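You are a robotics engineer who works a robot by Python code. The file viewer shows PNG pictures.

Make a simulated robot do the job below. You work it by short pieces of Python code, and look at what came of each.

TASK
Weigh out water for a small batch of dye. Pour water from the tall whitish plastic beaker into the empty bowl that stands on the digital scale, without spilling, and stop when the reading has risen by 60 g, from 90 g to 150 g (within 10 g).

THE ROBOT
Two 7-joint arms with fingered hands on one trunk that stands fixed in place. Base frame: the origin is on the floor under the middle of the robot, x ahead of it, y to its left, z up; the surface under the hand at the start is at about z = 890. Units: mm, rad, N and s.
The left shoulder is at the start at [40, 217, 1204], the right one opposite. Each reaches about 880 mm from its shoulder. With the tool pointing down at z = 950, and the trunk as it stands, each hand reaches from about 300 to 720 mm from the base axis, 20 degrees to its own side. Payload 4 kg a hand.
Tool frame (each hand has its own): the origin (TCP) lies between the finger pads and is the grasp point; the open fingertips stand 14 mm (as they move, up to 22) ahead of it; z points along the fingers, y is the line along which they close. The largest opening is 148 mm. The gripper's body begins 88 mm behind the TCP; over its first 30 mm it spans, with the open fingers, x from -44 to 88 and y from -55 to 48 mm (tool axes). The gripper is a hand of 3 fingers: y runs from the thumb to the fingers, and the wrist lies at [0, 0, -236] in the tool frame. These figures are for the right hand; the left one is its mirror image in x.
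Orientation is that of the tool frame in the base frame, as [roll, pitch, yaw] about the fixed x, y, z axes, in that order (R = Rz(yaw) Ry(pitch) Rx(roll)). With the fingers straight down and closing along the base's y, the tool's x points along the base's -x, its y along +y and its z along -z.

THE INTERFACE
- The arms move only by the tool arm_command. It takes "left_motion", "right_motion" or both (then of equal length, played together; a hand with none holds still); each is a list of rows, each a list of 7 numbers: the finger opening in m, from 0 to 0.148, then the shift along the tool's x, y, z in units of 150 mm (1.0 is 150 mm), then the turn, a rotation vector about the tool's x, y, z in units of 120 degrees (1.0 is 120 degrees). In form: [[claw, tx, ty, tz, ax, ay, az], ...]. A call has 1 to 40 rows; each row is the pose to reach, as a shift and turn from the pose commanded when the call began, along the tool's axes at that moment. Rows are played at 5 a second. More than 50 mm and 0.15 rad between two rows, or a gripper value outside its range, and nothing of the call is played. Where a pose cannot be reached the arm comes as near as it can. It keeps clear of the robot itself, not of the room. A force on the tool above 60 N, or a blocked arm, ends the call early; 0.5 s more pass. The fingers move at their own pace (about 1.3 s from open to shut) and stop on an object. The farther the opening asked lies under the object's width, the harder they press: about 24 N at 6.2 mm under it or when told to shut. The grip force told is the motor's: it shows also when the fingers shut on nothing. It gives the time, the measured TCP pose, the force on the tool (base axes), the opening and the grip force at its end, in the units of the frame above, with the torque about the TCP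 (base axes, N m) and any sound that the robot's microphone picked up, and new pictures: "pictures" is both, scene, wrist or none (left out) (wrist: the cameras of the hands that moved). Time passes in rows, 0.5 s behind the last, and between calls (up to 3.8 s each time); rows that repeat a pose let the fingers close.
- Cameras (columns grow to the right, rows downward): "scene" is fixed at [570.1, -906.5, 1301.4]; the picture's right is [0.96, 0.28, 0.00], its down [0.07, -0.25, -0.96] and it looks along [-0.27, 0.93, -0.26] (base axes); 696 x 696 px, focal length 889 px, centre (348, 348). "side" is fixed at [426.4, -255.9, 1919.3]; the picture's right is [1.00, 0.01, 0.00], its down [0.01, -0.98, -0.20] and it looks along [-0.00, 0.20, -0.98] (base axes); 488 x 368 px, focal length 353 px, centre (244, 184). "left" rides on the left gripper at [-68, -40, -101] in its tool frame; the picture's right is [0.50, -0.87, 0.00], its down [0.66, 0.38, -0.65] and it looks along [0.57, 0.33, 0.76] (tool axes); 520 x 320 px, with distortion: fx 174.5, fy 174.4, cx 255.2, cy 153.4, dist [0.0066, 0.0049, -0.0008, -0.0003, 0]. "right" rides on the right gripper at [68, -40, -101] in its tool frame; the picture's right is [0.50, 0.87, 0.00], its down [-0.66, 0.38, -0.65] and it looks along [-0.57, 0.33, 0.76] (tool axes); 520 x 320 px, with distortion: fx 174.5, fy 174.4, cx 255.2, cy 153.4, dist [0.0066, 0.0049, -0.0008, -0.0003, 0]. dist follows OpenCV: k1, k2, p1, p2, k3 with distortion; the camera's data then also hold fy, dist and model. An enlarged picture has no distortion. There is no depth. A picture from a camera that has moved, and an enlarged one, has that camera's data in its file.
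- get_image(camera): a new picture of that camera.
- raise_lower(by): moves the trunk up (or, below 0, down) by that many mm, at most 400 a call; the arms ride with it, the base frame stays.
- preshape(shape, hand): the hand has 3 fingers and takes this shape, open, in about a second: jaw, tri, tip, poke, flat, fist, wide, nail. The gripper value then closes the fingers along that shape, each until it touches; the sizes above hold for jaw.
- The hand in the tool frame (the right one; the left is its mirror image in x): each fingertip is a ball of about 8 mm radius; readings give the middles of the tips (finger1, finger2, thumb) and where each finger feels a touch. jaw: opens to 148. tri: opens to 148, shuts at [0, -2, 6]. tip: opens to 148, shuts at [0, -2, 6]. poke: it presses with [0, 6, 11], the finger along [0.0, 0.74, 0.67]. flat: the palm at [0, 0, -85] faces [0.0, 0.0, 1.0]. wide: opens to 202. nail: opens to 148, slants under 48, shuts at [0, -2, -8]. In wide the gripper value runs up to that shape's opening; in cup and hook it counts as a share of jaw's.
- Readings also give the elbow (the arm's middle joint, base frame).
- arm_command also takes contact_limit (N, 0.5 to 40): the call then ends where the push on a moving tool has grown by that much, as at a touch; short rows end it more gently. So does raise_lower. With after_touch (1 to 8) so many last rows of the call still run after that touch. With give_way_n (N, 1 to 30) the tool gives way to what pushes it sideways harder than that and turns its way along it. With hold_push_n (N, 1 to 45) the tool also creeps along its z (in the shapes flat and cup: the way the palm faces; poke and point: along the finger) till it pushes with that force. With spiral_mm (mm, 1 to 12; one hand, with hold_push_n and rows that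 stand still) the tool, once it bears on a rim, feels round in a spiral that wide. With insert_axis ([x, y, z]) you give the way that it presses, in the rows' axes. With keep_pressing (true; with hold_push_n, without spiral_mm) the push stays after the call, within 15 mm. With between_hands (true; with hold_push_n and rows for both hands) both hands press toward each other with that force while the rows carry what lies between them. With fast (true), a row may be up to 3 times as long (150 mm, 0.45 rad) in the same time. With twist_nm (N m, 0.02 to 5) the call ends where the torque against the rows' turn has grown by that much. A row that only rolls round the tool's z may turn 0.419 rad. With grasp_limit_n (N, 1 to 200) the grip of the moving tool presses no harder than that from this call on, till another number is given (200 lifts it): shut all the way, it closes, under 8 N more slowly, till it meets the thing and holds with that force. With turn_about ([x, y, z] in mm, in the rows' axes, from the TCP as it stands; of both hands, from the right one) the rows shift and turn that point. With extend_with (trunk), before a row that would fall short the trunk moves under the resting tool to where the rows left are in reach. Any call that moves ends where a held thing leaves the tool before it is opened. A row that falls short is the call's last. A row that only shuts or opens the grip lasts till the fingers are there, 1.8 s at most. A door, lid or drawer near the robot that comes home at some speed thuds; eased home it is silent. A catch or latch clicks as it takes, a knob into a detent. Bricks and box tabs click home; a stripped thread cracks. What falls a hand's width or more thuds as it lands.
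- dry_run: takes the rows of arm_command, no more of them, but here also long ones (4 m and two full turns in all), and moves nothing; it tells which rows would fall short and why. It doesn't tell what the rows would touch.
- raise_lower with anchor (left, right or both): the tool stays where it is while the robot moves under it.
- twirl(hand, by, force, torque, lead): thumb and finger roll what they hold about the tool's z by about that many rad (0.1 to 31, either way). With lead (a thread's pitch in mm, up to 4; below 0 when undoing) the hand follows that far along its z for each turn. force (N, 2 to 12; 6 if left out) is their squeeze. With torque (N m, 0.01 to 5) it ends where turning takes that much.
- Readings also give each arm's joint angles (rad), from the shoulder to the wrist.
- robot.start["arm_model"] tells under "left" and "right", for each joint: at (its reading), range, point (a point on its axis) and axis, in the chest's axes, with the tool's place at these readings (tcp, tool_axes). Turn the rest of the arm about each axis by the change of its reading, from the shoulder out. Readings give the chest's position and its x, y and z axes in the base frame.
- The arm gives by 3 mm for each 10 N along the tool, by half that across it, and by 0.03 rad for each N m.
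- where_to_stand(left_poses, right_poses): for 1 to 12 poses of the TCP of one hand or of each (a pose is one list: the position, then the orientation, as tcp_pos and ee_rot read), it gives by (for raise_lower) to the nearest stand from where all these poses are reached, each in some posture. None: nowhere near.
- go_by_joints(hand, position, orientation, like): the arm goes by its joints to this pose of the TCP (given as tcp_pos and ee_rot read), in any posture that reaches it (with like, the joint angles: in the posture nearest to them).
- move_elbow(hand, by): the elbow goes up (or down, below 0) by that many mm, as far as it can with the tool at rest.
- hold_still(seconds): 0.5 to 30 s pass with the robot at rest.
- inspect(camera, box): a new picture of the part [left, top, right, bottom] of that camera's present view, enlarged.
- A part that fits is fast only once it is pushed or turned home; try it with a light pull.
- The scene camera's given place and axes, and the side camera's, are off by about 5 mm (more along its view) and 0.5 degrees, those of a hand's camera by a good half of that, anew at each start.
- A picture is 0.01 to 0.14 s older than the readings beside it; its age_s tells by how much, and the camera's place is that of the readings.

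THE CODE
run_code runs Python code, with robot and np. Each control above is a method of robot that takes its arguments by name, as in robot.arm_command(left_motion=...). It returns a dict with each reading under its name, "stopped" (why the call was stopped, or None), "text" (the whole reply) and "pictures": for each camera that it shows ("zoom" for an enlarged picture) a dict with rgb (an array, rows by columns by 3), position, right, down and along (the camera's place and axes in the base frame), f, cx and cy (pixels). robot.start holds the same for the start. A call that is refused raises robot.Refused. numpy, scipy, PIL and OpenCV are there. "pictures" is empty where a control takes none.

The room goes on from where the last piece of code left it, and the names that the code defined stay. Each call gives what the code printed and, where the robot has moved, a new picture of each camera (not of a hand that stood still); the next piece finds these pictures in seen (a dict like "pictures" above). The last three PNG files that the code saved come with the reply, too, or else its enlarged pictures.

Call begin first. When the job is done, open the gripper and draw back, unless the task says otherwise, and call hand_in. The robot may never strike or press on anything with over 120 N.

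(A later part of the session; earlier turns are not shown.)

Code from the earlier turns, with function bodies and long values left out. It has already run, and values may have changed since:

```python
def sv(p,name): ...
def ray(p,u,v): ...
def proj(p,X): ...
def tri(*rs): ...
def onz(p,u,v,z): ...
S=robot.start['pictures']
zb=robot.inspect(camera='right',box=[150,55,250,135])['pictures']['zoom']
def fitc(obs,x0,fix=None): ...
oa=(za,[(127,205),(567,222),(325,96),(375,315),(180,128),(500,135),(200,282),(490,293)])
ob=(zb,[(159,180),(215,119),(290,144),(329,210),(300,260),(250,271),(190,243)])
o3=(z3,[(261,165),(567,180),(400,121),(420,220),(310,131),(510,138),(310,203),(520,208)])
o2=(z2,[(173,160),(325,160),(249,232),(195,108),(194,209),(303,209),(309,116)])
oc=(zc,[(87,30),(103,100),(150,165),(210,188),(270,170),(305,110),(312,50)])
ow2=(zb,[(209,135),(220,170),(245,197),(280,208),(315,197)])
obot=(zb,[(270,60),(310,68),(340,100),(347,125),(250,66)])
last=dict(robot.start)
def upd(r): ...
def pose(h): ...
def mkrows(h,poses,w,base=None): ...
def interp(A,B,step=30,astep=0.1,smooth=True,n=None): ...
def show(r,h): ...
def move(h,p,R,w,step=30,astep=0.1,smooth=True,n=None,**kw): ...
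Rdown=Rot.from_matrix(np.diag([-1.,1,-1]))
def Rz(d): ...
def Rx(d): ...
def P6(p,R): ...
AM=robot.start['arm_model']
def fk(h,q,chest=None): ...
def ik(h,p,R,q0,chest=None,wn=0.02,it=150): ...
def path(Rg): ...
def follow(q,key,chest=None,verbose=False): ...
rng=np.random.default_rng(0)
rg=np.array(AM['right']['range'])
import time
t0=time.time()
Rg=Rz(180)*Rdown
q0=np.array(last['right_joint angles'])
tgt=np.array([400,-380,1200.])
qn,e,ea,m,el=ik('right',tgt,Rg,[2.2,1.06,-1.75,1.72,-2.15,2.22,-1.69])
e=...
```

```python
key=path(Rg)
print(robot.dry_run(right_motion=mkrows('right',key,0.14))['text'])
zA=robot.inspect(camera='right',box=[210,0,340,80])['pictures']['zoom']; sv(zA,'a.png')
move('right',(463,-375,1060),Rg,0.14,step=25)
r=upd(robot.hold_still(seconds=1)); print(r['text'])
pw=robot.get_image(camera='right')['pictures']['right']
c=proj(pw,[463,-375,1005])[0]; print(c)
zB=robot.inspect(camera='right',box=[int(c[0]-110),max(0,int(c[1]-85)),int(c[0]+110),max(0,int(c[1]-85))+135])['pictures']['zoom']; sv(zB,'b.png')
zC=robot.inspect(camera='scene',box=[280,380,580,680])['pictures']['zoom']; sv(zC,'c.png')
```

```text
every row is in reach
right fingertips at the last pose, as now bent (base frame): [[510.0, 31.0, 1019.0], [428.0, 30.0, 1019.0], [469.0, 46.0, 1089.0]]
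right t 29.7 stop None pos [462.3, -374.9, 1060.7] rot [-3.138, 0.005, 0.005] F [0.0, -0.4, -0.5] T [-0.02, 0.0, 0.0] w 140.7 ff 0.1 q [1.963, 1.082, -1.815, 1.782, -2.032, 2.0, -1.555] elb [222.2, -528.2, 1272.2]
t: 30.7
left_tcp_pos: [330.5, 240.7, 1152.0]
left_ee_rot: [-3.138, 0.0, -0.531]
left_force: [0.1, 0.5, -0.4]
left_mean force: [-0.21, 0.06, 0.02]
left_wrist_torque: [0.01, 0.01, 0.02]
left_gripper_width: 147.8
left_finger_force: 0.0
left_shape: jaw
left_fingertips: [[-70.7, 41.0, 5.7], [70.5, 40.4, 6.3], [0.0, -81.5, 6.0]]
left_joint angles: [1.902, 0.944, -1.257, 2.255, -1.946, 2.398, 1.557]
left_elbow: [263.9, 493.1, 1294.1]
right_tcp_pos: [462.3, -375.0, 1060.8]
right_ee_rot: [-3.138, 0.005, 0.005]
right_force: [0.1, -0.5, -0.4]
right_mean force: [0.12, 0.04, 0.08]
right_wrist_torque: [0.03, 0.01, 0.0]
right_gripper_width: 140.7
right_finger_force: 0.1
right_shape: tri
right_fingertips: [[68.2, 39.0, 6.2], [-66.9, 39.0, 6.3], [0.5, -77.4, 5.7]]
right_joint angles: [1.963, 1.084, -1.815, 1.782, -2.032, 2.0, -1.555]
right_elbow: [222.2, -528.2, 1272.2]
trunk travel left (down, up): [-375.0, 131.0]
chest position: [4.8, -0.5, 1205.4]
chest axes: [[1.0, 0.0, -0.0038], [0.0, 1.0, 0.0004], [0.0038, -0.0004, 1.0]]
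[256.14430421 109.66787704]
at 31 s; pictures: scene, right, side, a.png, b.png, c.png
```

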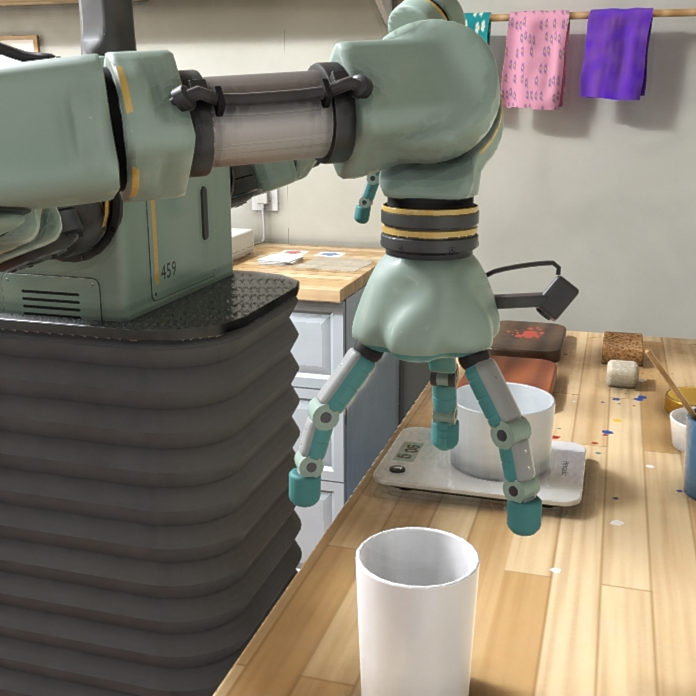

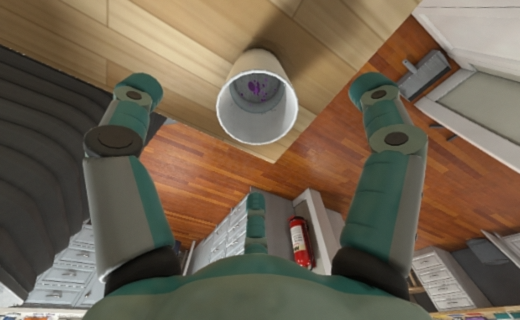

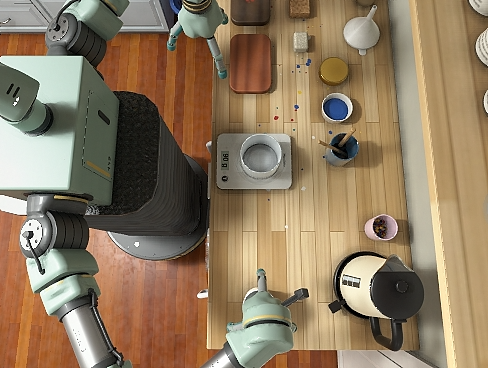

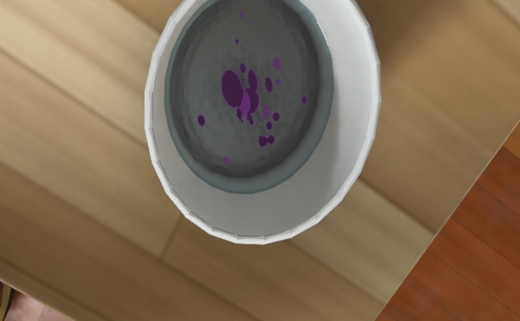

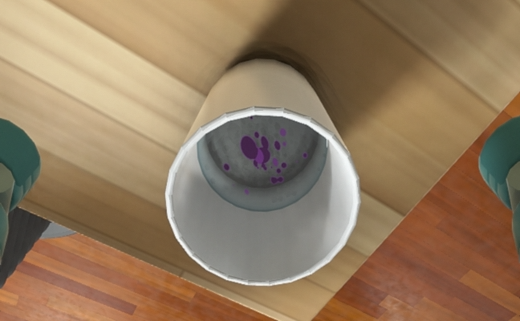

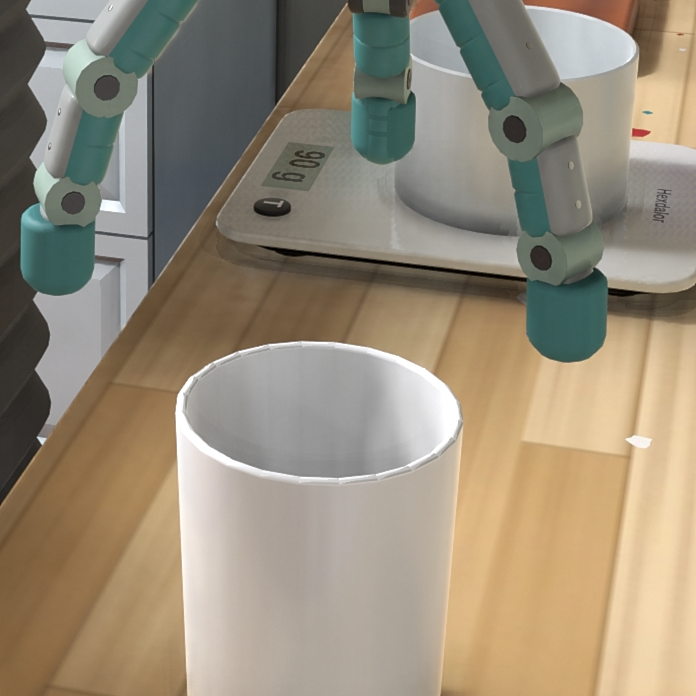

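```python
oA=(zA,[(145,105),(153,50),(381,75),(370,30),(262,244),(180,210),(345,200),(215,236),(374,135)])
oB=(zB,[(166,200),(361,200),(260,106),(262,287),(195,131),(330,133),(195,263),(332,260)])
print('A+B',fitc([oA,oB],[463,-375,1007,42]))
print('A+B+b',fitc([oA,oB,ob],[463,-375,1007,42]))
print('B+b',fitc([oB,ob],[463,-375,1007,42]))
print('B+scene',fitc([oB,oa],[463,-375,1007,42]))
print('B r41.5',fitc([oB],[463,-375,1007,41.5],fix={3:41.5}))
print('A r41.5',fitc([oA],[463,-375,1007,41.5],fix={3:41.5}))
wA=(zA,[(165,100),(333,70),(245,193),(190,165),(305,160)])
wB=(zB,[(197,155),(328,155),(262,211),(220,195),(305,195)])
print('water',fitc([wA,wB,ow2],[463,-375,940,38]))
print('base',fitc([(zB,[(265,59),(240,64),(290,66)]),obot],[463,-375,895,36]))
print('stain',tri(ray(zA,232,88),ray(zB,249,148),ray(zb,281,152)))
p,R=pose('right')
tips=p+R.apply(np.array(last['right_fingertips']))
print(tips,proj(zC,tips),proj(pw,tips))
print('corner',tri(ray(pw,274,163),ray(S['right'],145,160)))
```

```text
A+B (array([ 457.5, -378.4,  999.4,   41.8]), np.float64(0.71))
A+B+b (array([ 458.8, -376.5, 1004.7,   41.2]), np.float64(1.51))
B+b (array([ 459.6, -376.1, 1004.4,   41. ]), np.float64(1.55))
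B+scene (array([ 462.2, -376.9, 1008.5,   40.3]), np.float64(0.98))
B r41.5 (array([ 458.8, -378.7, 1001.5,   41.5]), np.float64(0.37))
A r41.5 (array([ 457.5, -377.8, 1001.2,   41.5]), np.float64(0.48))
water (array([ 459.7, -376.4,  937.8,   35.9]), np.float64(1.33))
base (array([ 458.9, -375.4,  894.6,   36.3]), np.float64(0.97))
stain (array([ 457.87136273, -370.10187282,  938.74559881]), [np.float64(1.089763463131917), np.float64(0.9607915656268857), np.float64(0.35643144938491966)])
[[ 530.66148173 -413.63615087 1054.1190075 ]
 [ 395.56435742 -414.31128285 1054.69450658]
 [ 462.38578021 -297.57862476 1055.37567536]] [[548.79289942 352.94466188]
 [ 52.76001805 287.98305423]
 [371.16094886 159.13088213]] [[365.73543138  88.62061315]
 [255.78760494 199.40690536]
 [147.19213064  89.62059822]]
corner (array([ 502.45688725, -382.86710197, 1130.05206387]), [np.float64(24.624888102833612), np.float64(24.62488810283371)])
at 31 s; pictures: none, as the robot has not moved
```

```python
fA=(zA,[(172,100),(322,70),(240,178),(195,155),(295,150)])
fB=(zB,[(206,145),(318,145),(262,188),(225,173),(300,173)])
print('floor',fitc([fA,fB],[463,-375,900,34]))
move('right',(465,-330,1130),Rg,0.14,step=35)
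r=move('right',(490,60,1130),Rg,0.14,step=35)
upd(robot.hold_still(seconds=0.5))
pw2=robot.get_image(camera='right')['pictures']['right']
c=proj(pw2,[470,21,990])[0]; print(c)
zD=robot.inspect(camera='right',box=[int(c[0]-110),max(0,int(c[1]-85)),int(c[0]+110),max(0,int(c[1]-85))+135])['pictures']['zoom']; sv(zD,'a.png')
zE=robot.inspect(camera='left',box=[190,115,320,205])['pictures']['zoom']; sv(zE,'b.png')
```

```text
floor (array([ 458.7, -378.6,  905.2,   34.4]), np.float64(0.52))
right t 32.2 stop None pos [465.5, -330.0, 1127.7] rot [3.14, 0.004, -0.003] F [0.5, 0.1, 0.4] T [0.02, -0.02, 0.01] w 140.7 ff 0.0 q [2.086, 0.962, -1.787, 1.744, -1.995, 2.147, -1.536] elb [246.0, -499.5, 1313.0]
right t 36.6 stop None pos [487.8, 60.6, 1129.4] rot [3.137, -0.005, -0.002] F [0.0, 0.5, -0.5] T [-0.02, -0.04, 0.02] w 140.7 ff 0.0 q [1.936, 0.038, -1.59, 1.335, -1.899, 2.026, -0.937] elb [380.3, -202.9, 1336.3]
[271.96197801 104.97980303]
at 37 s; pictures: scene, right, side, a.png, b.png
```

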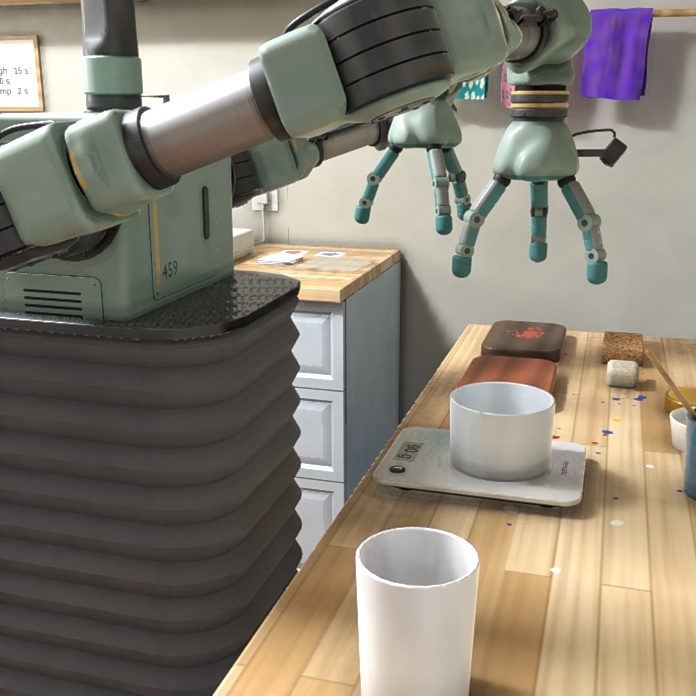

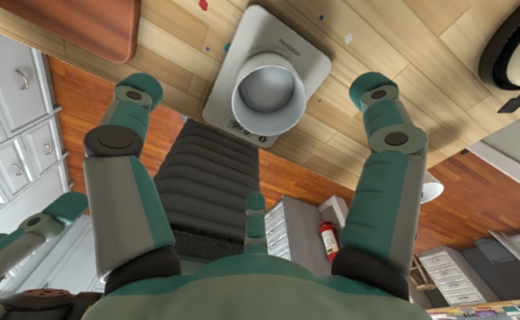

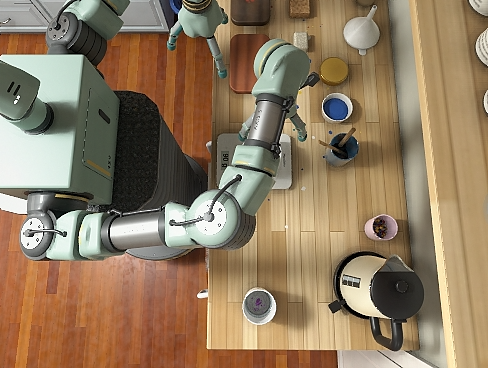

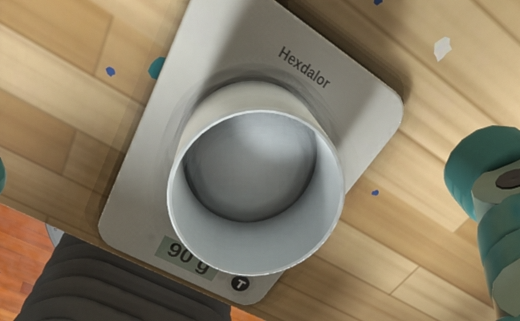

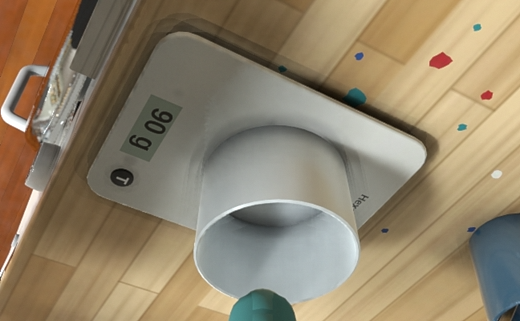

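```python
oD=(zD,[(167,197),(344,190),(257,110),(250,276),(195,137),(320,135),(192,253),(318,248)])
oE=(zE,[(194,250),(360,250),(275,199),(220,214),(330,211),(215,288),(335,287)])
print('D r56',fitc([oD],[470,21,990,56],fix={3:56.3}))
print('D+scene',fitc([oD,o3],[470,21,990,56]))
print('D+E+c',fitc([oD,oE,oc],[470,21,990,56]))
print('all',fitc([oD,oE,oc,o3,o2],[470,21,990,56]))
LIP=np.array([0,40.,-40])
def pourpose(lip,th):
    R=Rx(th)*Rg
    return np.array(lip,float)-R.apply(LIP),R
move('right',*pourpose((468,30,1120),40),0.082,step=30,astep=0.1)
move('right',*pourpose((468,30,1045),76),0.082,step=30,astep=0.1)
zE2=robot.inspect(camera='left',box=[190,115,320,205])['pictures']['zoom']; sv(zE2,'a.png')
z=robot.inspect(camera='scene',box=[360,280,600,520])['pictures']['zoom']; sv(z,'b.png')
```

```text
D r56 (array([463.8,  22. , 981.8,  56.3]), np.float64(0.36))
D+scene (array([469. ,  24.9, 991.7,  54.6]), np.float64(1.98))
D+E+c (array([465.5,  23.9, 985.5,  55.8]), np.float64(1.05))
all (array([467.8,  23.9, 988.9,  56.1]), np.float64(2.99))
right t 39.8 stop None pos [469.5, 85.6, 1114.6] rot [-2.446, -0.002, 0.004] F [0.0, 0.2, 0.3] T [0.01, 0.01, -0.04] w 81.1 ff 0.0 q [1.511, 0.346, -1.161, 1.763, -1.888, 1.515, -0.602] elb [390.4, -316.8, 1195.3]
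right t 42.2 stop None pos [467.3, 79.9, 1075.0] rot [-1.816, 0.003, -0.001] F [-0.7, 0.8, 0.2] T [-0.04, 0.0, -0.01] w 81.1 ff 0.0 q [0.934, 0.468, -0.857, 1.881, -1.691, 1.018, -0.838] elb [322.4, -360.7, 1018.0]
at 42 s; pictures: scene, right, side, a.png, b.png
```

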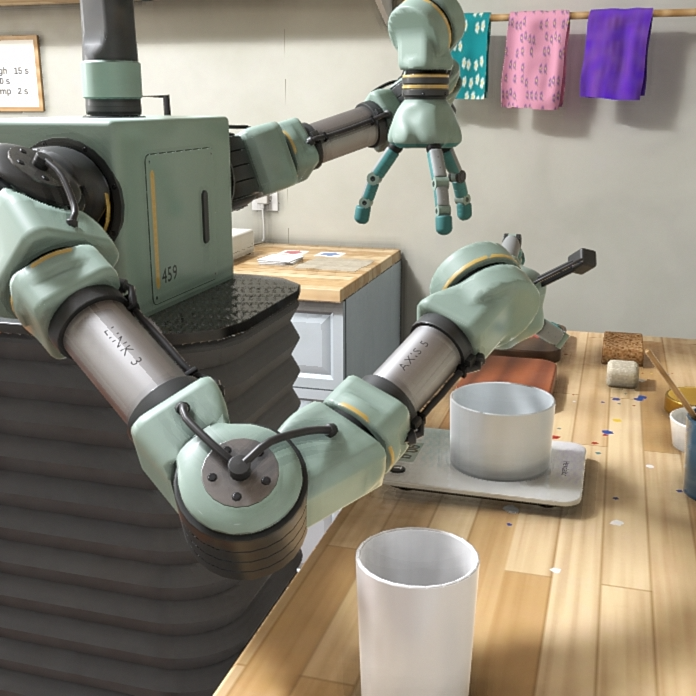

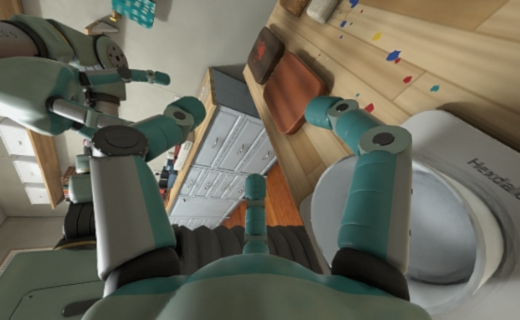

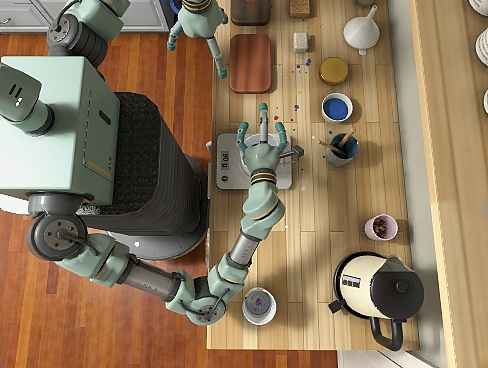

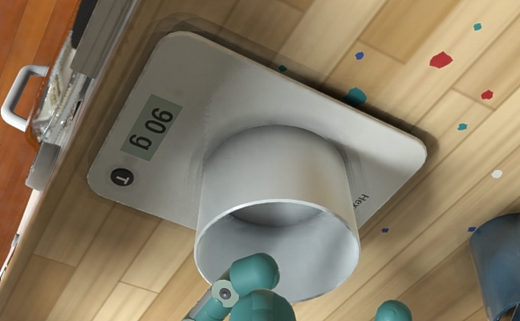

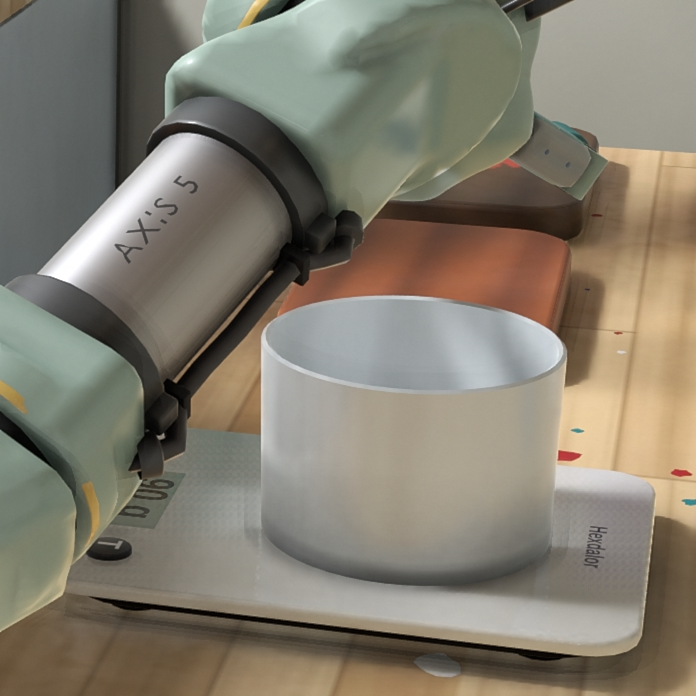

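```python
move('right',*pourpose((468,30,1120),40),0.11,step=30,astep=0.1)
move('right',(470,20,1140),Rg,0.14,step=30,astep=0.1)
move('right',(460,-376.5,1110),Rg,0.14,step=35)
move('right',(459.5,-377,1030),Rg,0.14,step=25)
pw3=robot.get_image(camera='right')['pictures']['right']
zF=robot.inspect(camera='right',box=[145,50,365,185])['pictures']['zoom']; sv(zF,'a.png')
```

```text
right t 44.6 stop None pos [470.2, 84.8, 1114.0] rot [-2.436, -0.001, -0.001] F [0.7, 0.0, -0.5] T [0.0, 0.01, -0.03] w 108.6 ff 0.1 q [1.511, 0.356, -1.168, 1.772, -1.878, 1.494, -0.592] elb [391.2, -319.5, 1192.4]
right t 47.0 stop None pos [467.8, 20.1, 1140.8] rot [3.14, -0.001, -0.002] F [-0.2, 0.6, 0.5] T [-0.05, 0.02, -0.02] w 140.2 ff 0.0 q [1.96, 0.161, -1.559, 1.501, -1.885, 2.053, -0.899] elb [377.4, -245.4, 1340.7]
right t 51.9 stop None pos [460.4, -376.9, 1110.5] rot [-3.141, -0.002, -0.002] F [-0.6, 0.2, -0.3] T [0.0, 0.03, 0.0] w 140.2 ff 0.1 q [2.126, 1.052, -1.88, 1.731, -2.0, 2.101, -1.632] elb [220.5, -520.8, 1300.5]
right t 53.4 stop None pos [459.9, -376.9, 1030.0] rot [3.14, 0.001, 0.008] F [0.1, -0.1, -0.3] T [0.0, -0.01, -0.01] w 140.2 ff 0.0 q [1.936, 1.098, -1.861, 1.81, -2.019, 1.906, -1.504] elb [221.1, -527.7, 1265.0]
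at 54 s; pictures: scene, right, side, a.png
```

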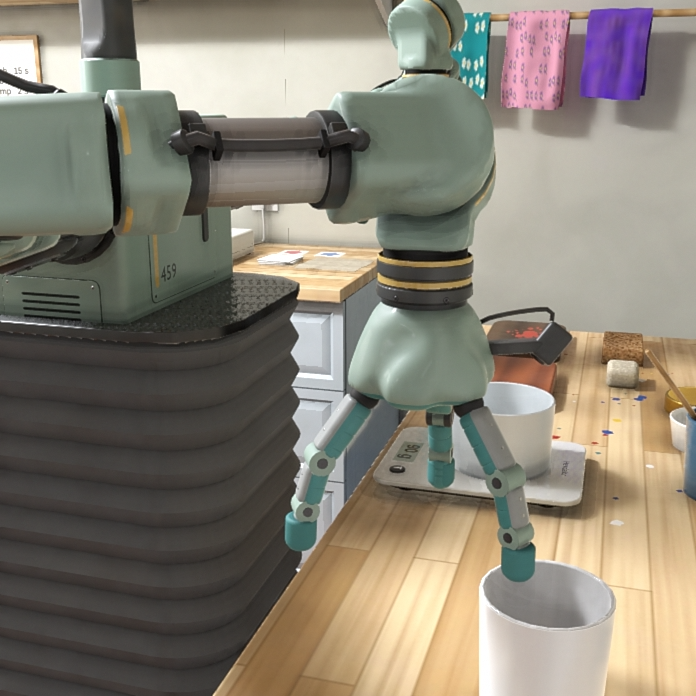

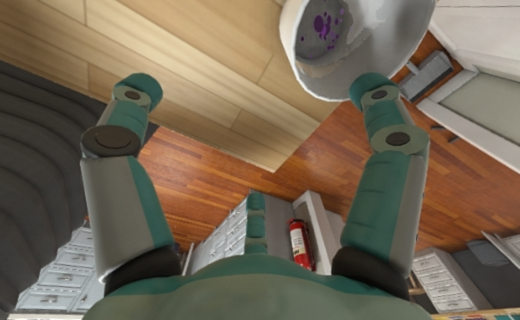

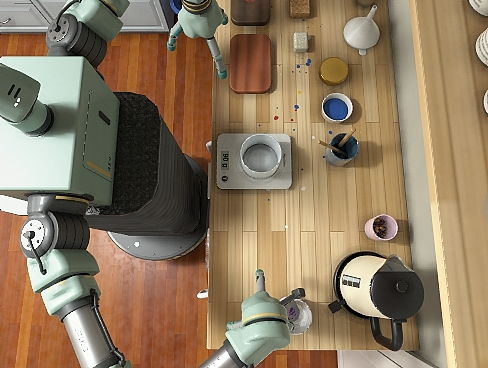

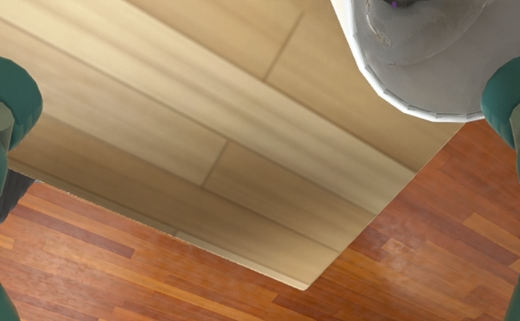

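```python
move('right',(459.5,-377,1110),Rg,0.14,step=25)
r=upd(robot.hold_still(seconds=2)); print(r['text'][-400:])
zG=robot.inspect(camera='right',box=[200,0,420,135])['pictures']['zoom']; sv(zG,'a.png')
zH=robot.inspect(camera='scene',box=[400,440,656,696])['pictures']['zoom']; sv(zH,'b.png')
zI=robot.inspect(camera='side',box=[230,250,370,360])['pictures']['zoom']; sv(zI,'c.png')
```

```text
right t 58.9 stop None pos [459.8, -374.6, 1109.0] rot [-3.141, 0.001, -0.001] F [-0.3, -0.7, 0.0] T [0.04, 0.03, -0.02] w 140.2 ff 0.0 q [2.114, 1.051, -1.869, 1.73, -2.005, 2.107, -1.632] elb [220.0, -519.9, 1302.4]
width: 140.2
right_finger_force: 0.0
right_shape: tri
right_fingertips: [[68.6, 39.2, 6.3], [-68.0, 39.2, 6.1], [-0.1, -78.1, 5.8]]
right_joint angles: [2.115, 1.051, -1.869, 1.73, -2.005, 2.108, -1.632]
right_elbow: [220.0, -519.9, 1302.4]
trunk travel left (down, up): [-375.0, 131.0]
chest position: [3.8, -0.4, 1202.2]
chest axes: [[1.0, 0.0, -0.0038], [0.0, 1.0, 0.0004], [0.0038, -0.0004, 1.0]]
at 61 s; pictures: scene, right, side, a.png, b.png, c.png
```

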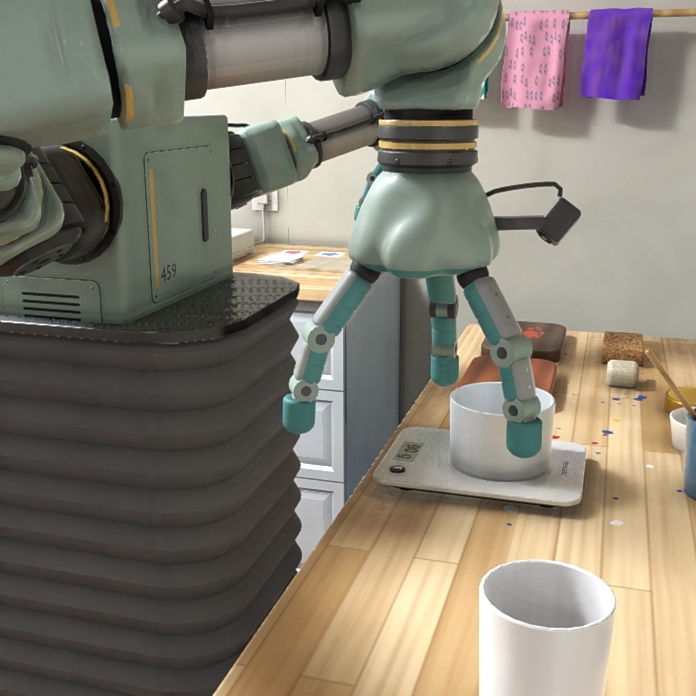

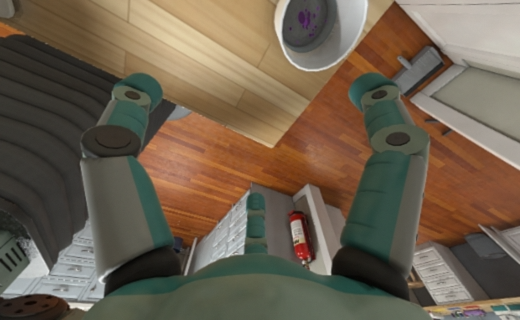

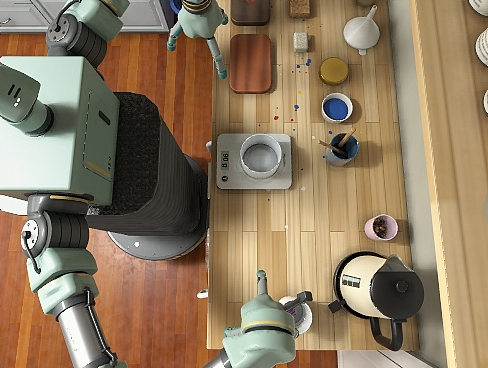

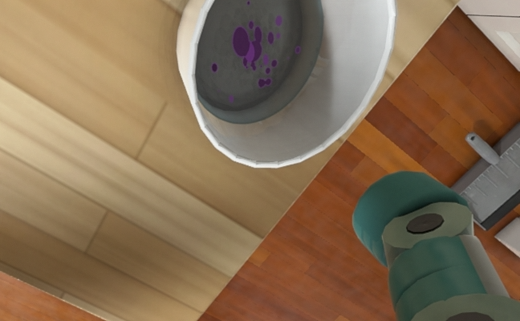

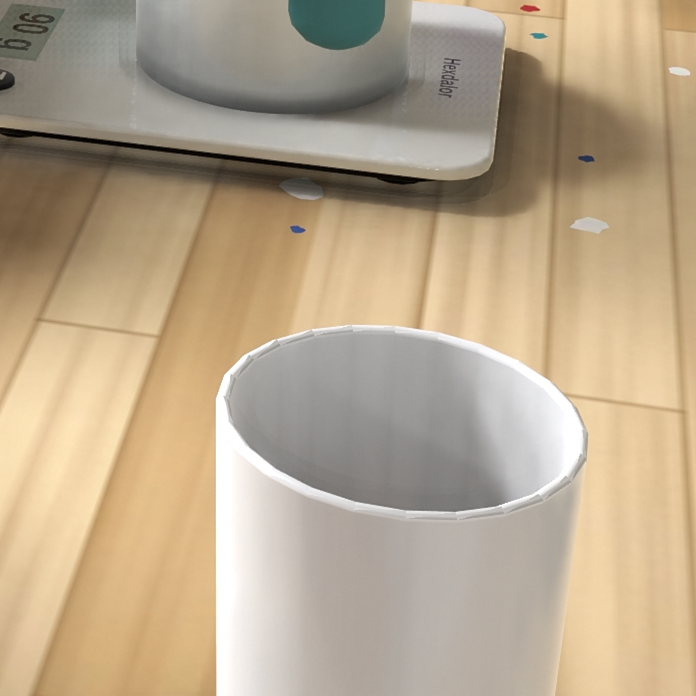

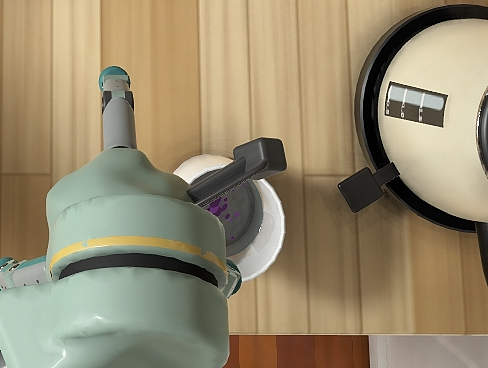

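```python
oH=(zH,[(217,405),(588,440),(370,325),(440,520),(270,343),(500,346),(290,492),(540,500)])
oG=(zG,[(188,65),(200,125),(225,153),(270,168),(330,148),(375,92),(395,20)])
print(fitc([oH,oG],[545,-405,1004,41.5]), fitc([oG],[545,-405,1004,41.5],fix={3:41.5}), fitc([oH],[545,-405,1008,41.5],fix={2:1008.5}))
x,_=fitc([oG],[545,-405,1004,41.5],fix={3:41.5})
move('right',(x[0],x[1],1075),Rg,0.14,step=20)
upd(robot.hold_still(seconds=1))
zJ=robot.inspect(camera='right',box=[145,15,365,150])['pictures']['zoom']; sv(zJ,'a.png')
```

```text
(array([ 547.7, -396.4, 1006.3,   41.7]), np.float64(1.95)) (array([ 545.1, -401.3,  997.5,   41.5]), np.float64(0.65)) (array([ 550.1, -399.4, 1008.5,   41.7]), np.float64(0.73))
right t 62.9 stop None pos [544.4, -403.1, 1074.6] rot [-3.141, 0.002, -0.001] F [0.7, 0.2, -0.2] T [-0.02, -0.01, 0.0] w 140.2 ff 0.0 q [1.972, 0.897, -1.894, 1.333, -1.988, 1.99, -1.824] elb [274.1, -487.0, 1291.2]
at 64 s; pictures: scene, right, side, a.png
```

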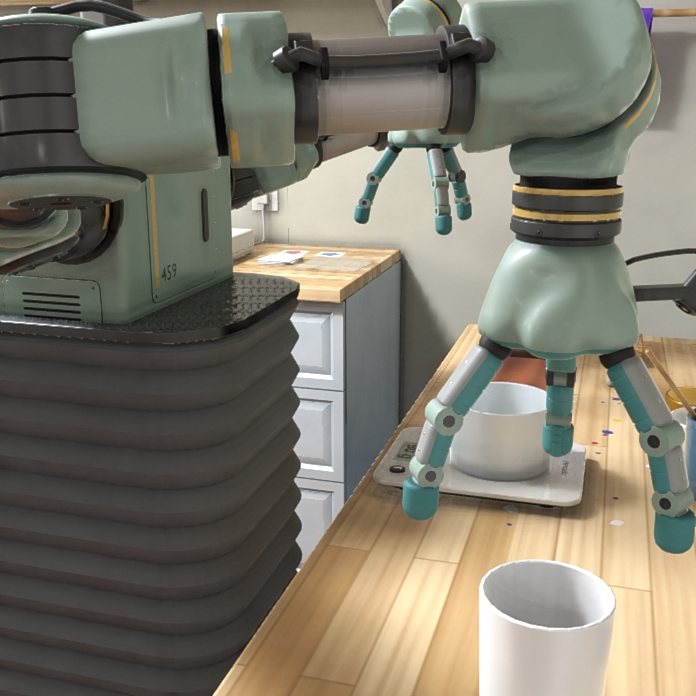

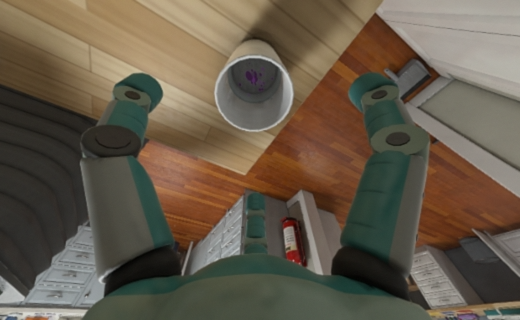

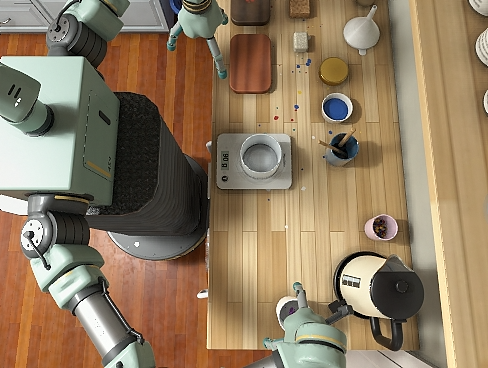

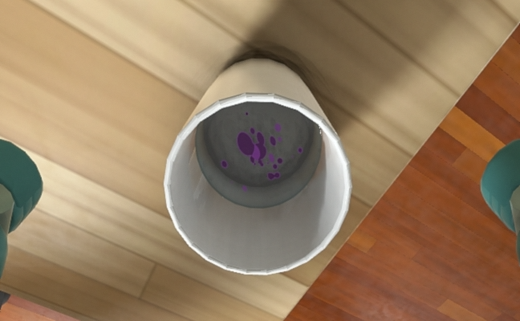

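```python
oJ=(zJ,[(164,186),(352,186),(255,93),(257,275),(190,121),(322,119),(190,248),(325,249)])
x,e=fitc([oJ],[545,-405,1004,41.5],fix={3:41.5}); print(x,e)
print('water',fitc([(zJ,[(196,152),(321,150),(258,208),(215,191),(301,191)]),(zG,[(196,95),(215,116),(245,123),(290,105),(318,55)])],[545,-402,938,36],fix={3:36}))
BK=np.array([x[0]+0.5,x[1]+0.7])
move('right',(BK[0],BK[1],1025),Rg,0.14,step=20)
r=move('right',(BK[0],BK[1],964),Rg,0.14,step=8,contact_limit=4)
zK=robot.inspect(camera='scene',box=[400,400,696,696])['pictures']['zoom']; sv(zK,'a.png')
```

```text
[ 546.9 -399.7 1000.3   41.5] 0.2
water (array([ 545.6, -400.8,  931.1,   36. ]), np.float64(0.66))
right t 65.3 stop None pos [547.5, -399.4, 1025.5] rot [-3.141, 0.001, -0.001] F [0.1, -0.2, -0.1] T [-0.02, -0.01, 0.02] w 140.2 ff 0.1 q [1.864, 0.913, -1.864, 1.374, -1.986, 1.878, -1.738] elb [279.4, -490.5, 1266.1]
right t 68.7 stop None pos [548.5, -398.9, 962.7] rot [-3.141, 0.001, -0.001] F [-0.2, -0.8, 0.2] T [0.02, 0.04, 0.0] w 140.2 ff 0.1 q [1.728, 0.923, -1.84, 1.386, -1.988, 1.742, -1.66] elb [282.4, -488.9, 1233.9]
at 69 s; pictures: scene, right, side, a.png
```

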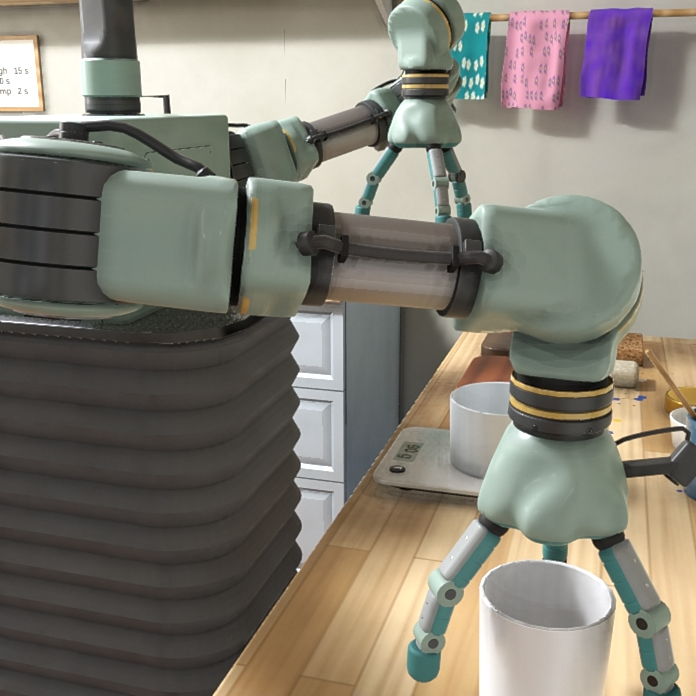

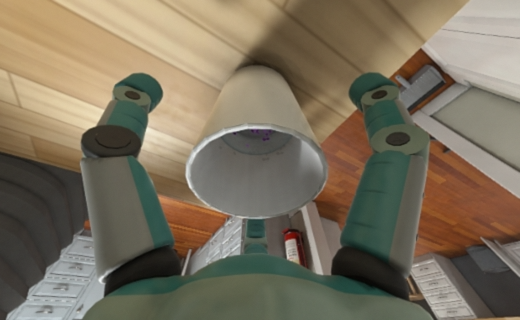

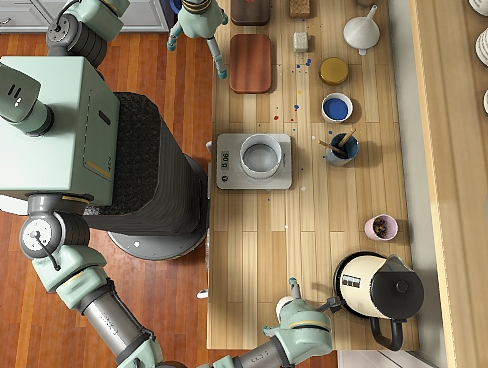

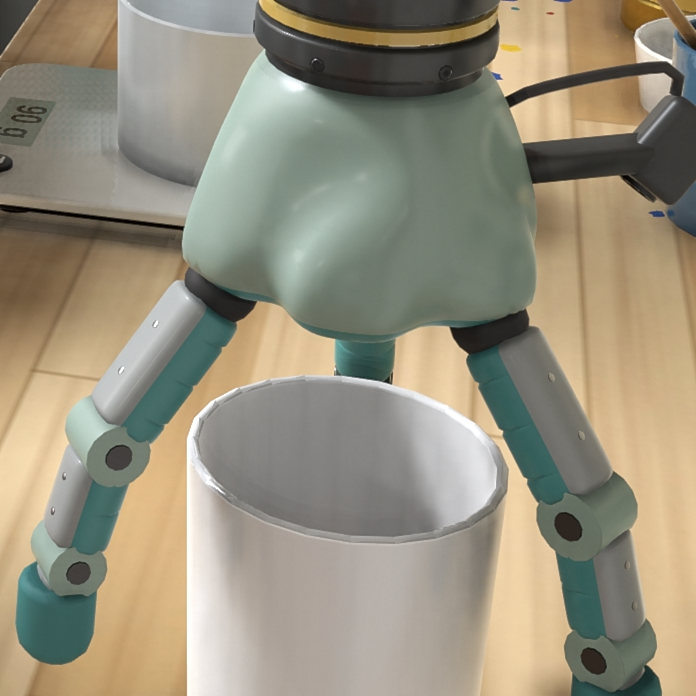

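```python
pw4=seen['right']
o4=(pw4,[(186,172),(328,172),(257,123),(257,217),(210,140),(305,140),(205,203),(308,203)])
x,e=fitc([o4],[547,-400,1002,41.5],fix={3:41.5}); print(x,e)
r=upd(robot.hold_still(seconds=2)); F0=np.array(r['right_mean force']); print('F0',F0)
rows=[[w,0,0,0,0,0,0] for w in (0.12,0.1,0.092)]
r=upd(robot.arm_command(right_motion=rows,grasp_limit_n=18)); show(r,'right')
rows=[[w,0,0,0,0,0,0] for w in (0.088,0.084,0.08,0.076,0.07,0.06,0.06,0.06)]
r=upd(robot.arm_command(right_motion=rows,grasp_limit_n=18)); print(r['text'])
```

```text
[ 544.2 -402.3  997.4   41.5] 0.9
F0 [-0.06 -0.05  0.07]
right t 72.8 stop None pos [548.6, -398.8, 962.7] rot [-3.141, 0.001, -0.001] F [0.0, -0.4, -0.1] T [-0.02, 0.02, -0.02] w 92.1 ff 0.1 q [1.728, 0.922, -1.84, 1.386, -1.988, 1.74, -1.66] elb [282.4, -488.9, 1233.9]
t: 75.5
left_tcp_pos: [328.6, 241.1, 1151.1]
left_ee_rot: [-3.138, 0.0, -0.531]
left_force: [0.6, -0.3, 0.0]
left_mean force: [0.01, -0.1, 0.14]
left_wrist_torque: [-0.03, -0.02, 0.02]
left_gripper_width: 147.8
left_finger_force: 0.1
left_shape: jaw
left_fingertips: [[-70.7, 41.0, 5.7], [70.5, 40.4, 6.3], [0.0, -81.5, 6.0]]
left_joint angles: [1.908, 0.942, -1.255, 2.253, -1.943, 2.403, 1.555]
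left_elbow: [259.8, 495.9, 1291.2]
right_tcp_pos: [548.1, -399.2, 964.5]
right_ee_rot: [-3.141, 0.001, -0.001]
right_force: [0.1, -0.4, 0.3]
right_mean force: [0.02, -0.06, 0.06]
right_wrist_torque: [-0.01, -0.02, -0.01]
right_gripper_width: 73.4
right_finger_force: 18.0
right_shape: tri
right_fingertips: [[37.8, 21.8, 5.4], [-38.7, 22.7, 5.8], [0.6, -44.7, 5.2]]
right_touch: [[34.6, 18.8, 4.9], [-35.2, 19.2, 6.1], [1.1, -40.7, 5.2]]
right_joint angles: [1.73, 0.925, -1.84, 1.391, -1.988, 1.742, -1.658]
right_elbow: [281.5, -489.6, 1231.0]
right joints allow a turn about the tool's z of: [5.061, -1.396]
trunk travel left (down, up): [-375.0, 131.0]
chest position: [5.4, -1.2, 1201.7]
chest axes: [[1.0, 0.0, -0.0044], [0.0, 1.0, 0.0005], [0.0044, -0.0005, 1.0]]
at 76 s; pictures: scene, right, side
```

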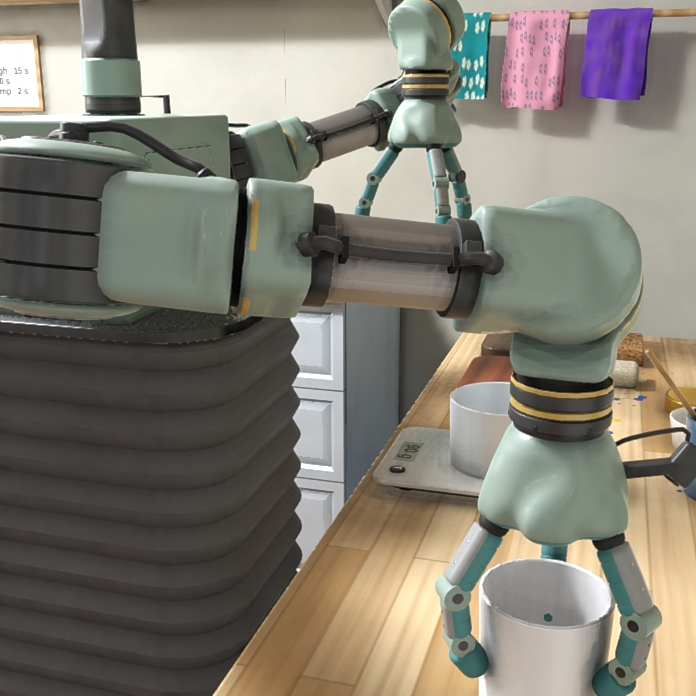

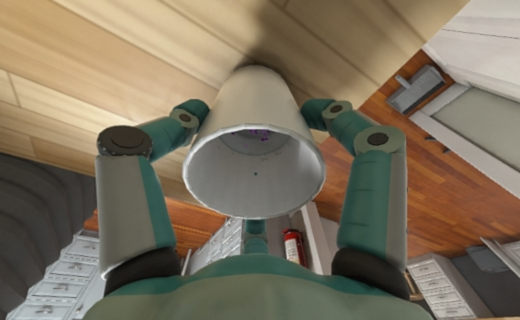

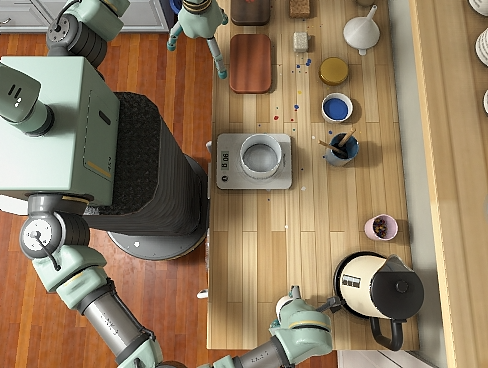

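```python
GP=pose('right'); W=0.06
zL0=robot.inspect(camera='right',box=[160,90,350,230])['pictures']['zoom']; sv(zL0,'a.png')
r=move('right',(548,-399,1000),Rg,W,n=10)
r=upd(robot.hold_still(seconds=4)); print(r['right_mean force'],r['right_wrist_torque'],r['right_touch'],r['right_gripper_width'])
zL1=robot.inspect(camera='right',box=[160,90,350,230])['pictures']['zoom']; sv(zL1,'b.png')
```

```text
right t 77.9 stop None pos [546.9, -398.6, 1001.3] rot [-3.141, 0.001, -0.001] F [0.7, 0.2, -2.1] T [-0.01, 0.03, -0.01] w 73.4 ff 17.9 q [1.81, 0.92, -1.852, 1.388, -1.988, 1.822, -1.702] elb [279.3, -490.6, 1248.6]
[-0.01, 0.07, -1.92] [-0.02, -0.01, 0.01] [[35.3, 19.2, 4.9], [-35.5, 19.3, 6.1], [-0.2, -40.5, 4.6]] 73.4
at 82 s; pictures: scene, right, side, a.png, b.png
```

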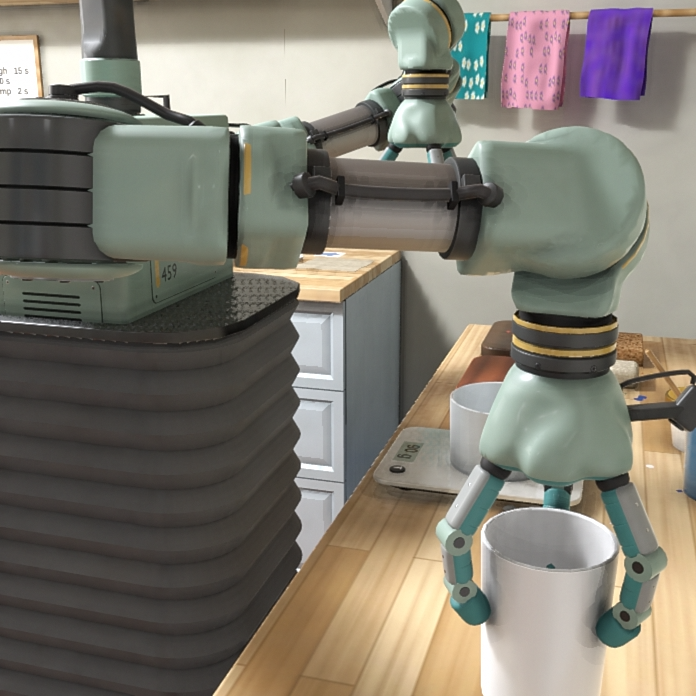

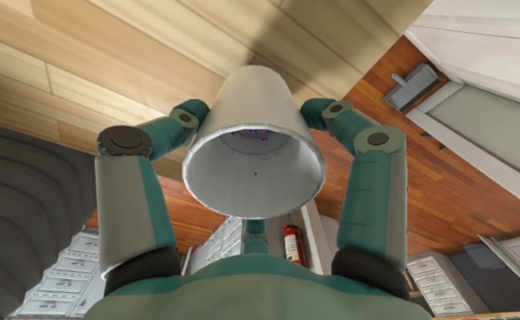

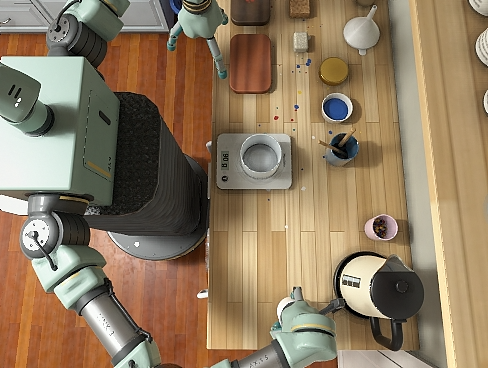

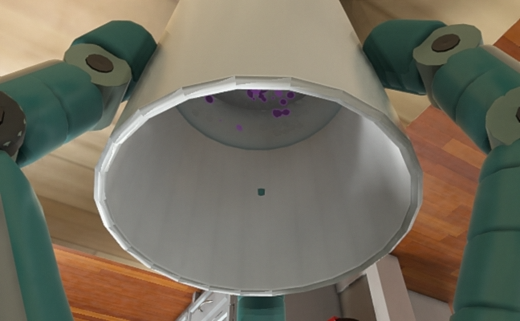

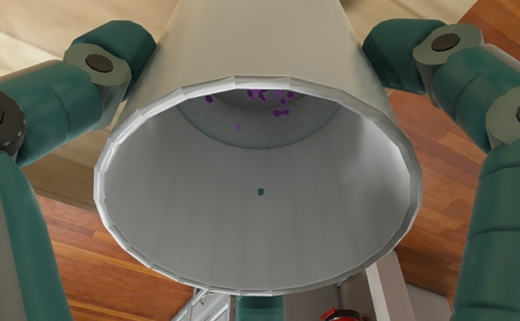

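```python
LIP=np.array([0,40.,-37])
move('right',(535,-390,1120),Rg,W,step=18)
move('right',(466,65,1125),Rg,W,step=22)
move('right',*pourpose((466,35,1115),30),W,step=15,astep=0.05)
print(last['chest position'])
```

```text
right t 84.2 stop None pos [534.2, -389.7, 1117.8] rot [-3.141, 0.001, -0.001] F [-0.9, 0.1, -1.7] T [-0.02, 0.0, 0.03] w 73.4 ff 18.2 q [2.072, 0.878, -1.913, 1.351, -1.986, 2.084, -1.841] elb [269.9, -479.9, 1315.1]
right t 91.6 stop None pos [466.6, 64.7, 1122.8] rot [3.14, -0.005, -0.001] F [1.1, 0.3, -2.3] T [-0.02, 0.01, -0.04] w 73.4 ff 18.3 q [1.913, 0.051, -1.543, 1.433, -1.929, 2.035, -0.848] elb [386.3, -205.5, 1326.8]
right t 95.1 stop None pos [466.2, 87.9, 1104.1] rot [-2.625, -0.002, 0.0] F [-0.5, 0.1, -2.1] T [-0.06, 0.04, 0.01] w 73.4 ff 18.0 q [1.593, 0.272, -1.246, 1.71, -1.943, 1.651, -0.611] elb [397.4, -287.9, 1221.8]
[5.9, 0.4, 1202.3]
at 95 s; pictures: scene, right, side
```

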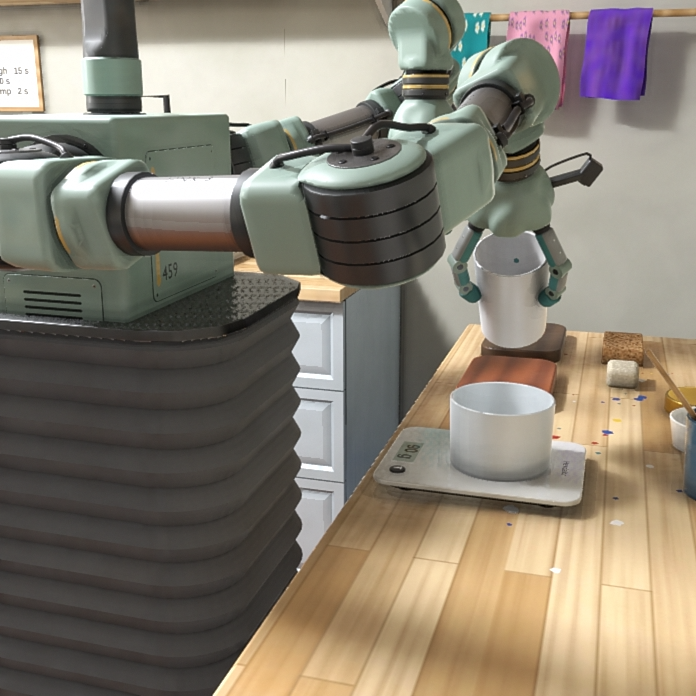

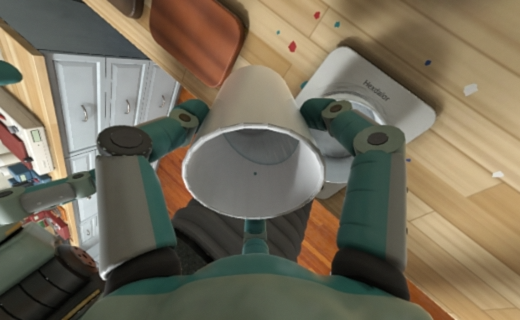

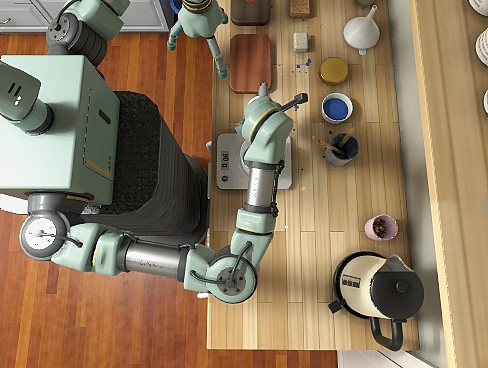

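```python
def lipnow():
    p,R=pose('right'); z=R.apply([0,0,1]); return (p+R.apply(LIP)).round(1), round(np.degrees(np.arccos(-z[2])),2)
move('right',*pourpose((466,35,1055),52),W,step=10,astep=0.04)
print(lipnow())
r=upd(robot.move_elbow(hand='right',by=90)); show(r,'right'); print(lipnow())
zM=robot.inspect(camera='left',box=[190,115,320,205])['pictures']['zoom']; sv(zM,'a.png')
zN=robot.inspect(camera='scene',box=[380,270,620,510])['pictures']['zoom']; sv(zN,'b.png')
zO=robot.inspect(camera='right',box=[160,90,350,230])['pictures']['zoom']; sv(zO,'c.png')
```

```text
right t 98.5 stop None pos [466.6, 89.7, 1064.3] rot [-2.235, 0.003, -0.003] F [0.1, 0.4, -2.5] T [-0.05, 0.02, 0.02] w 73.4 ff 17.8 q [1.215, 0.407, -1.052, 1.866, -1.957, 1.325, -0.621] elb [369.2, -336.2, 1102.1]
(array([ 466.4,   35.9, 1055.6]), np.float64(51.94))
right t 100.0 stop None pos [465.7, 88.9, 1063.6] rot [-2.235, 0.003, -0.003] F [-0.1, -0.9, -1.9] T [-0.03, -0.02, 0.0] w 73.4 ff 17.4 q [1.524, 0.494, -1.487, 1.866, -1.595, 0.88, -0.525] elb [373.0, -362.0, 1191.2]
(array([ 465.5,   35.1, 1054.9]), np.float64(51.94))
at 101 s; pictures: scene, right, side, a.png, b.png, c.png
```

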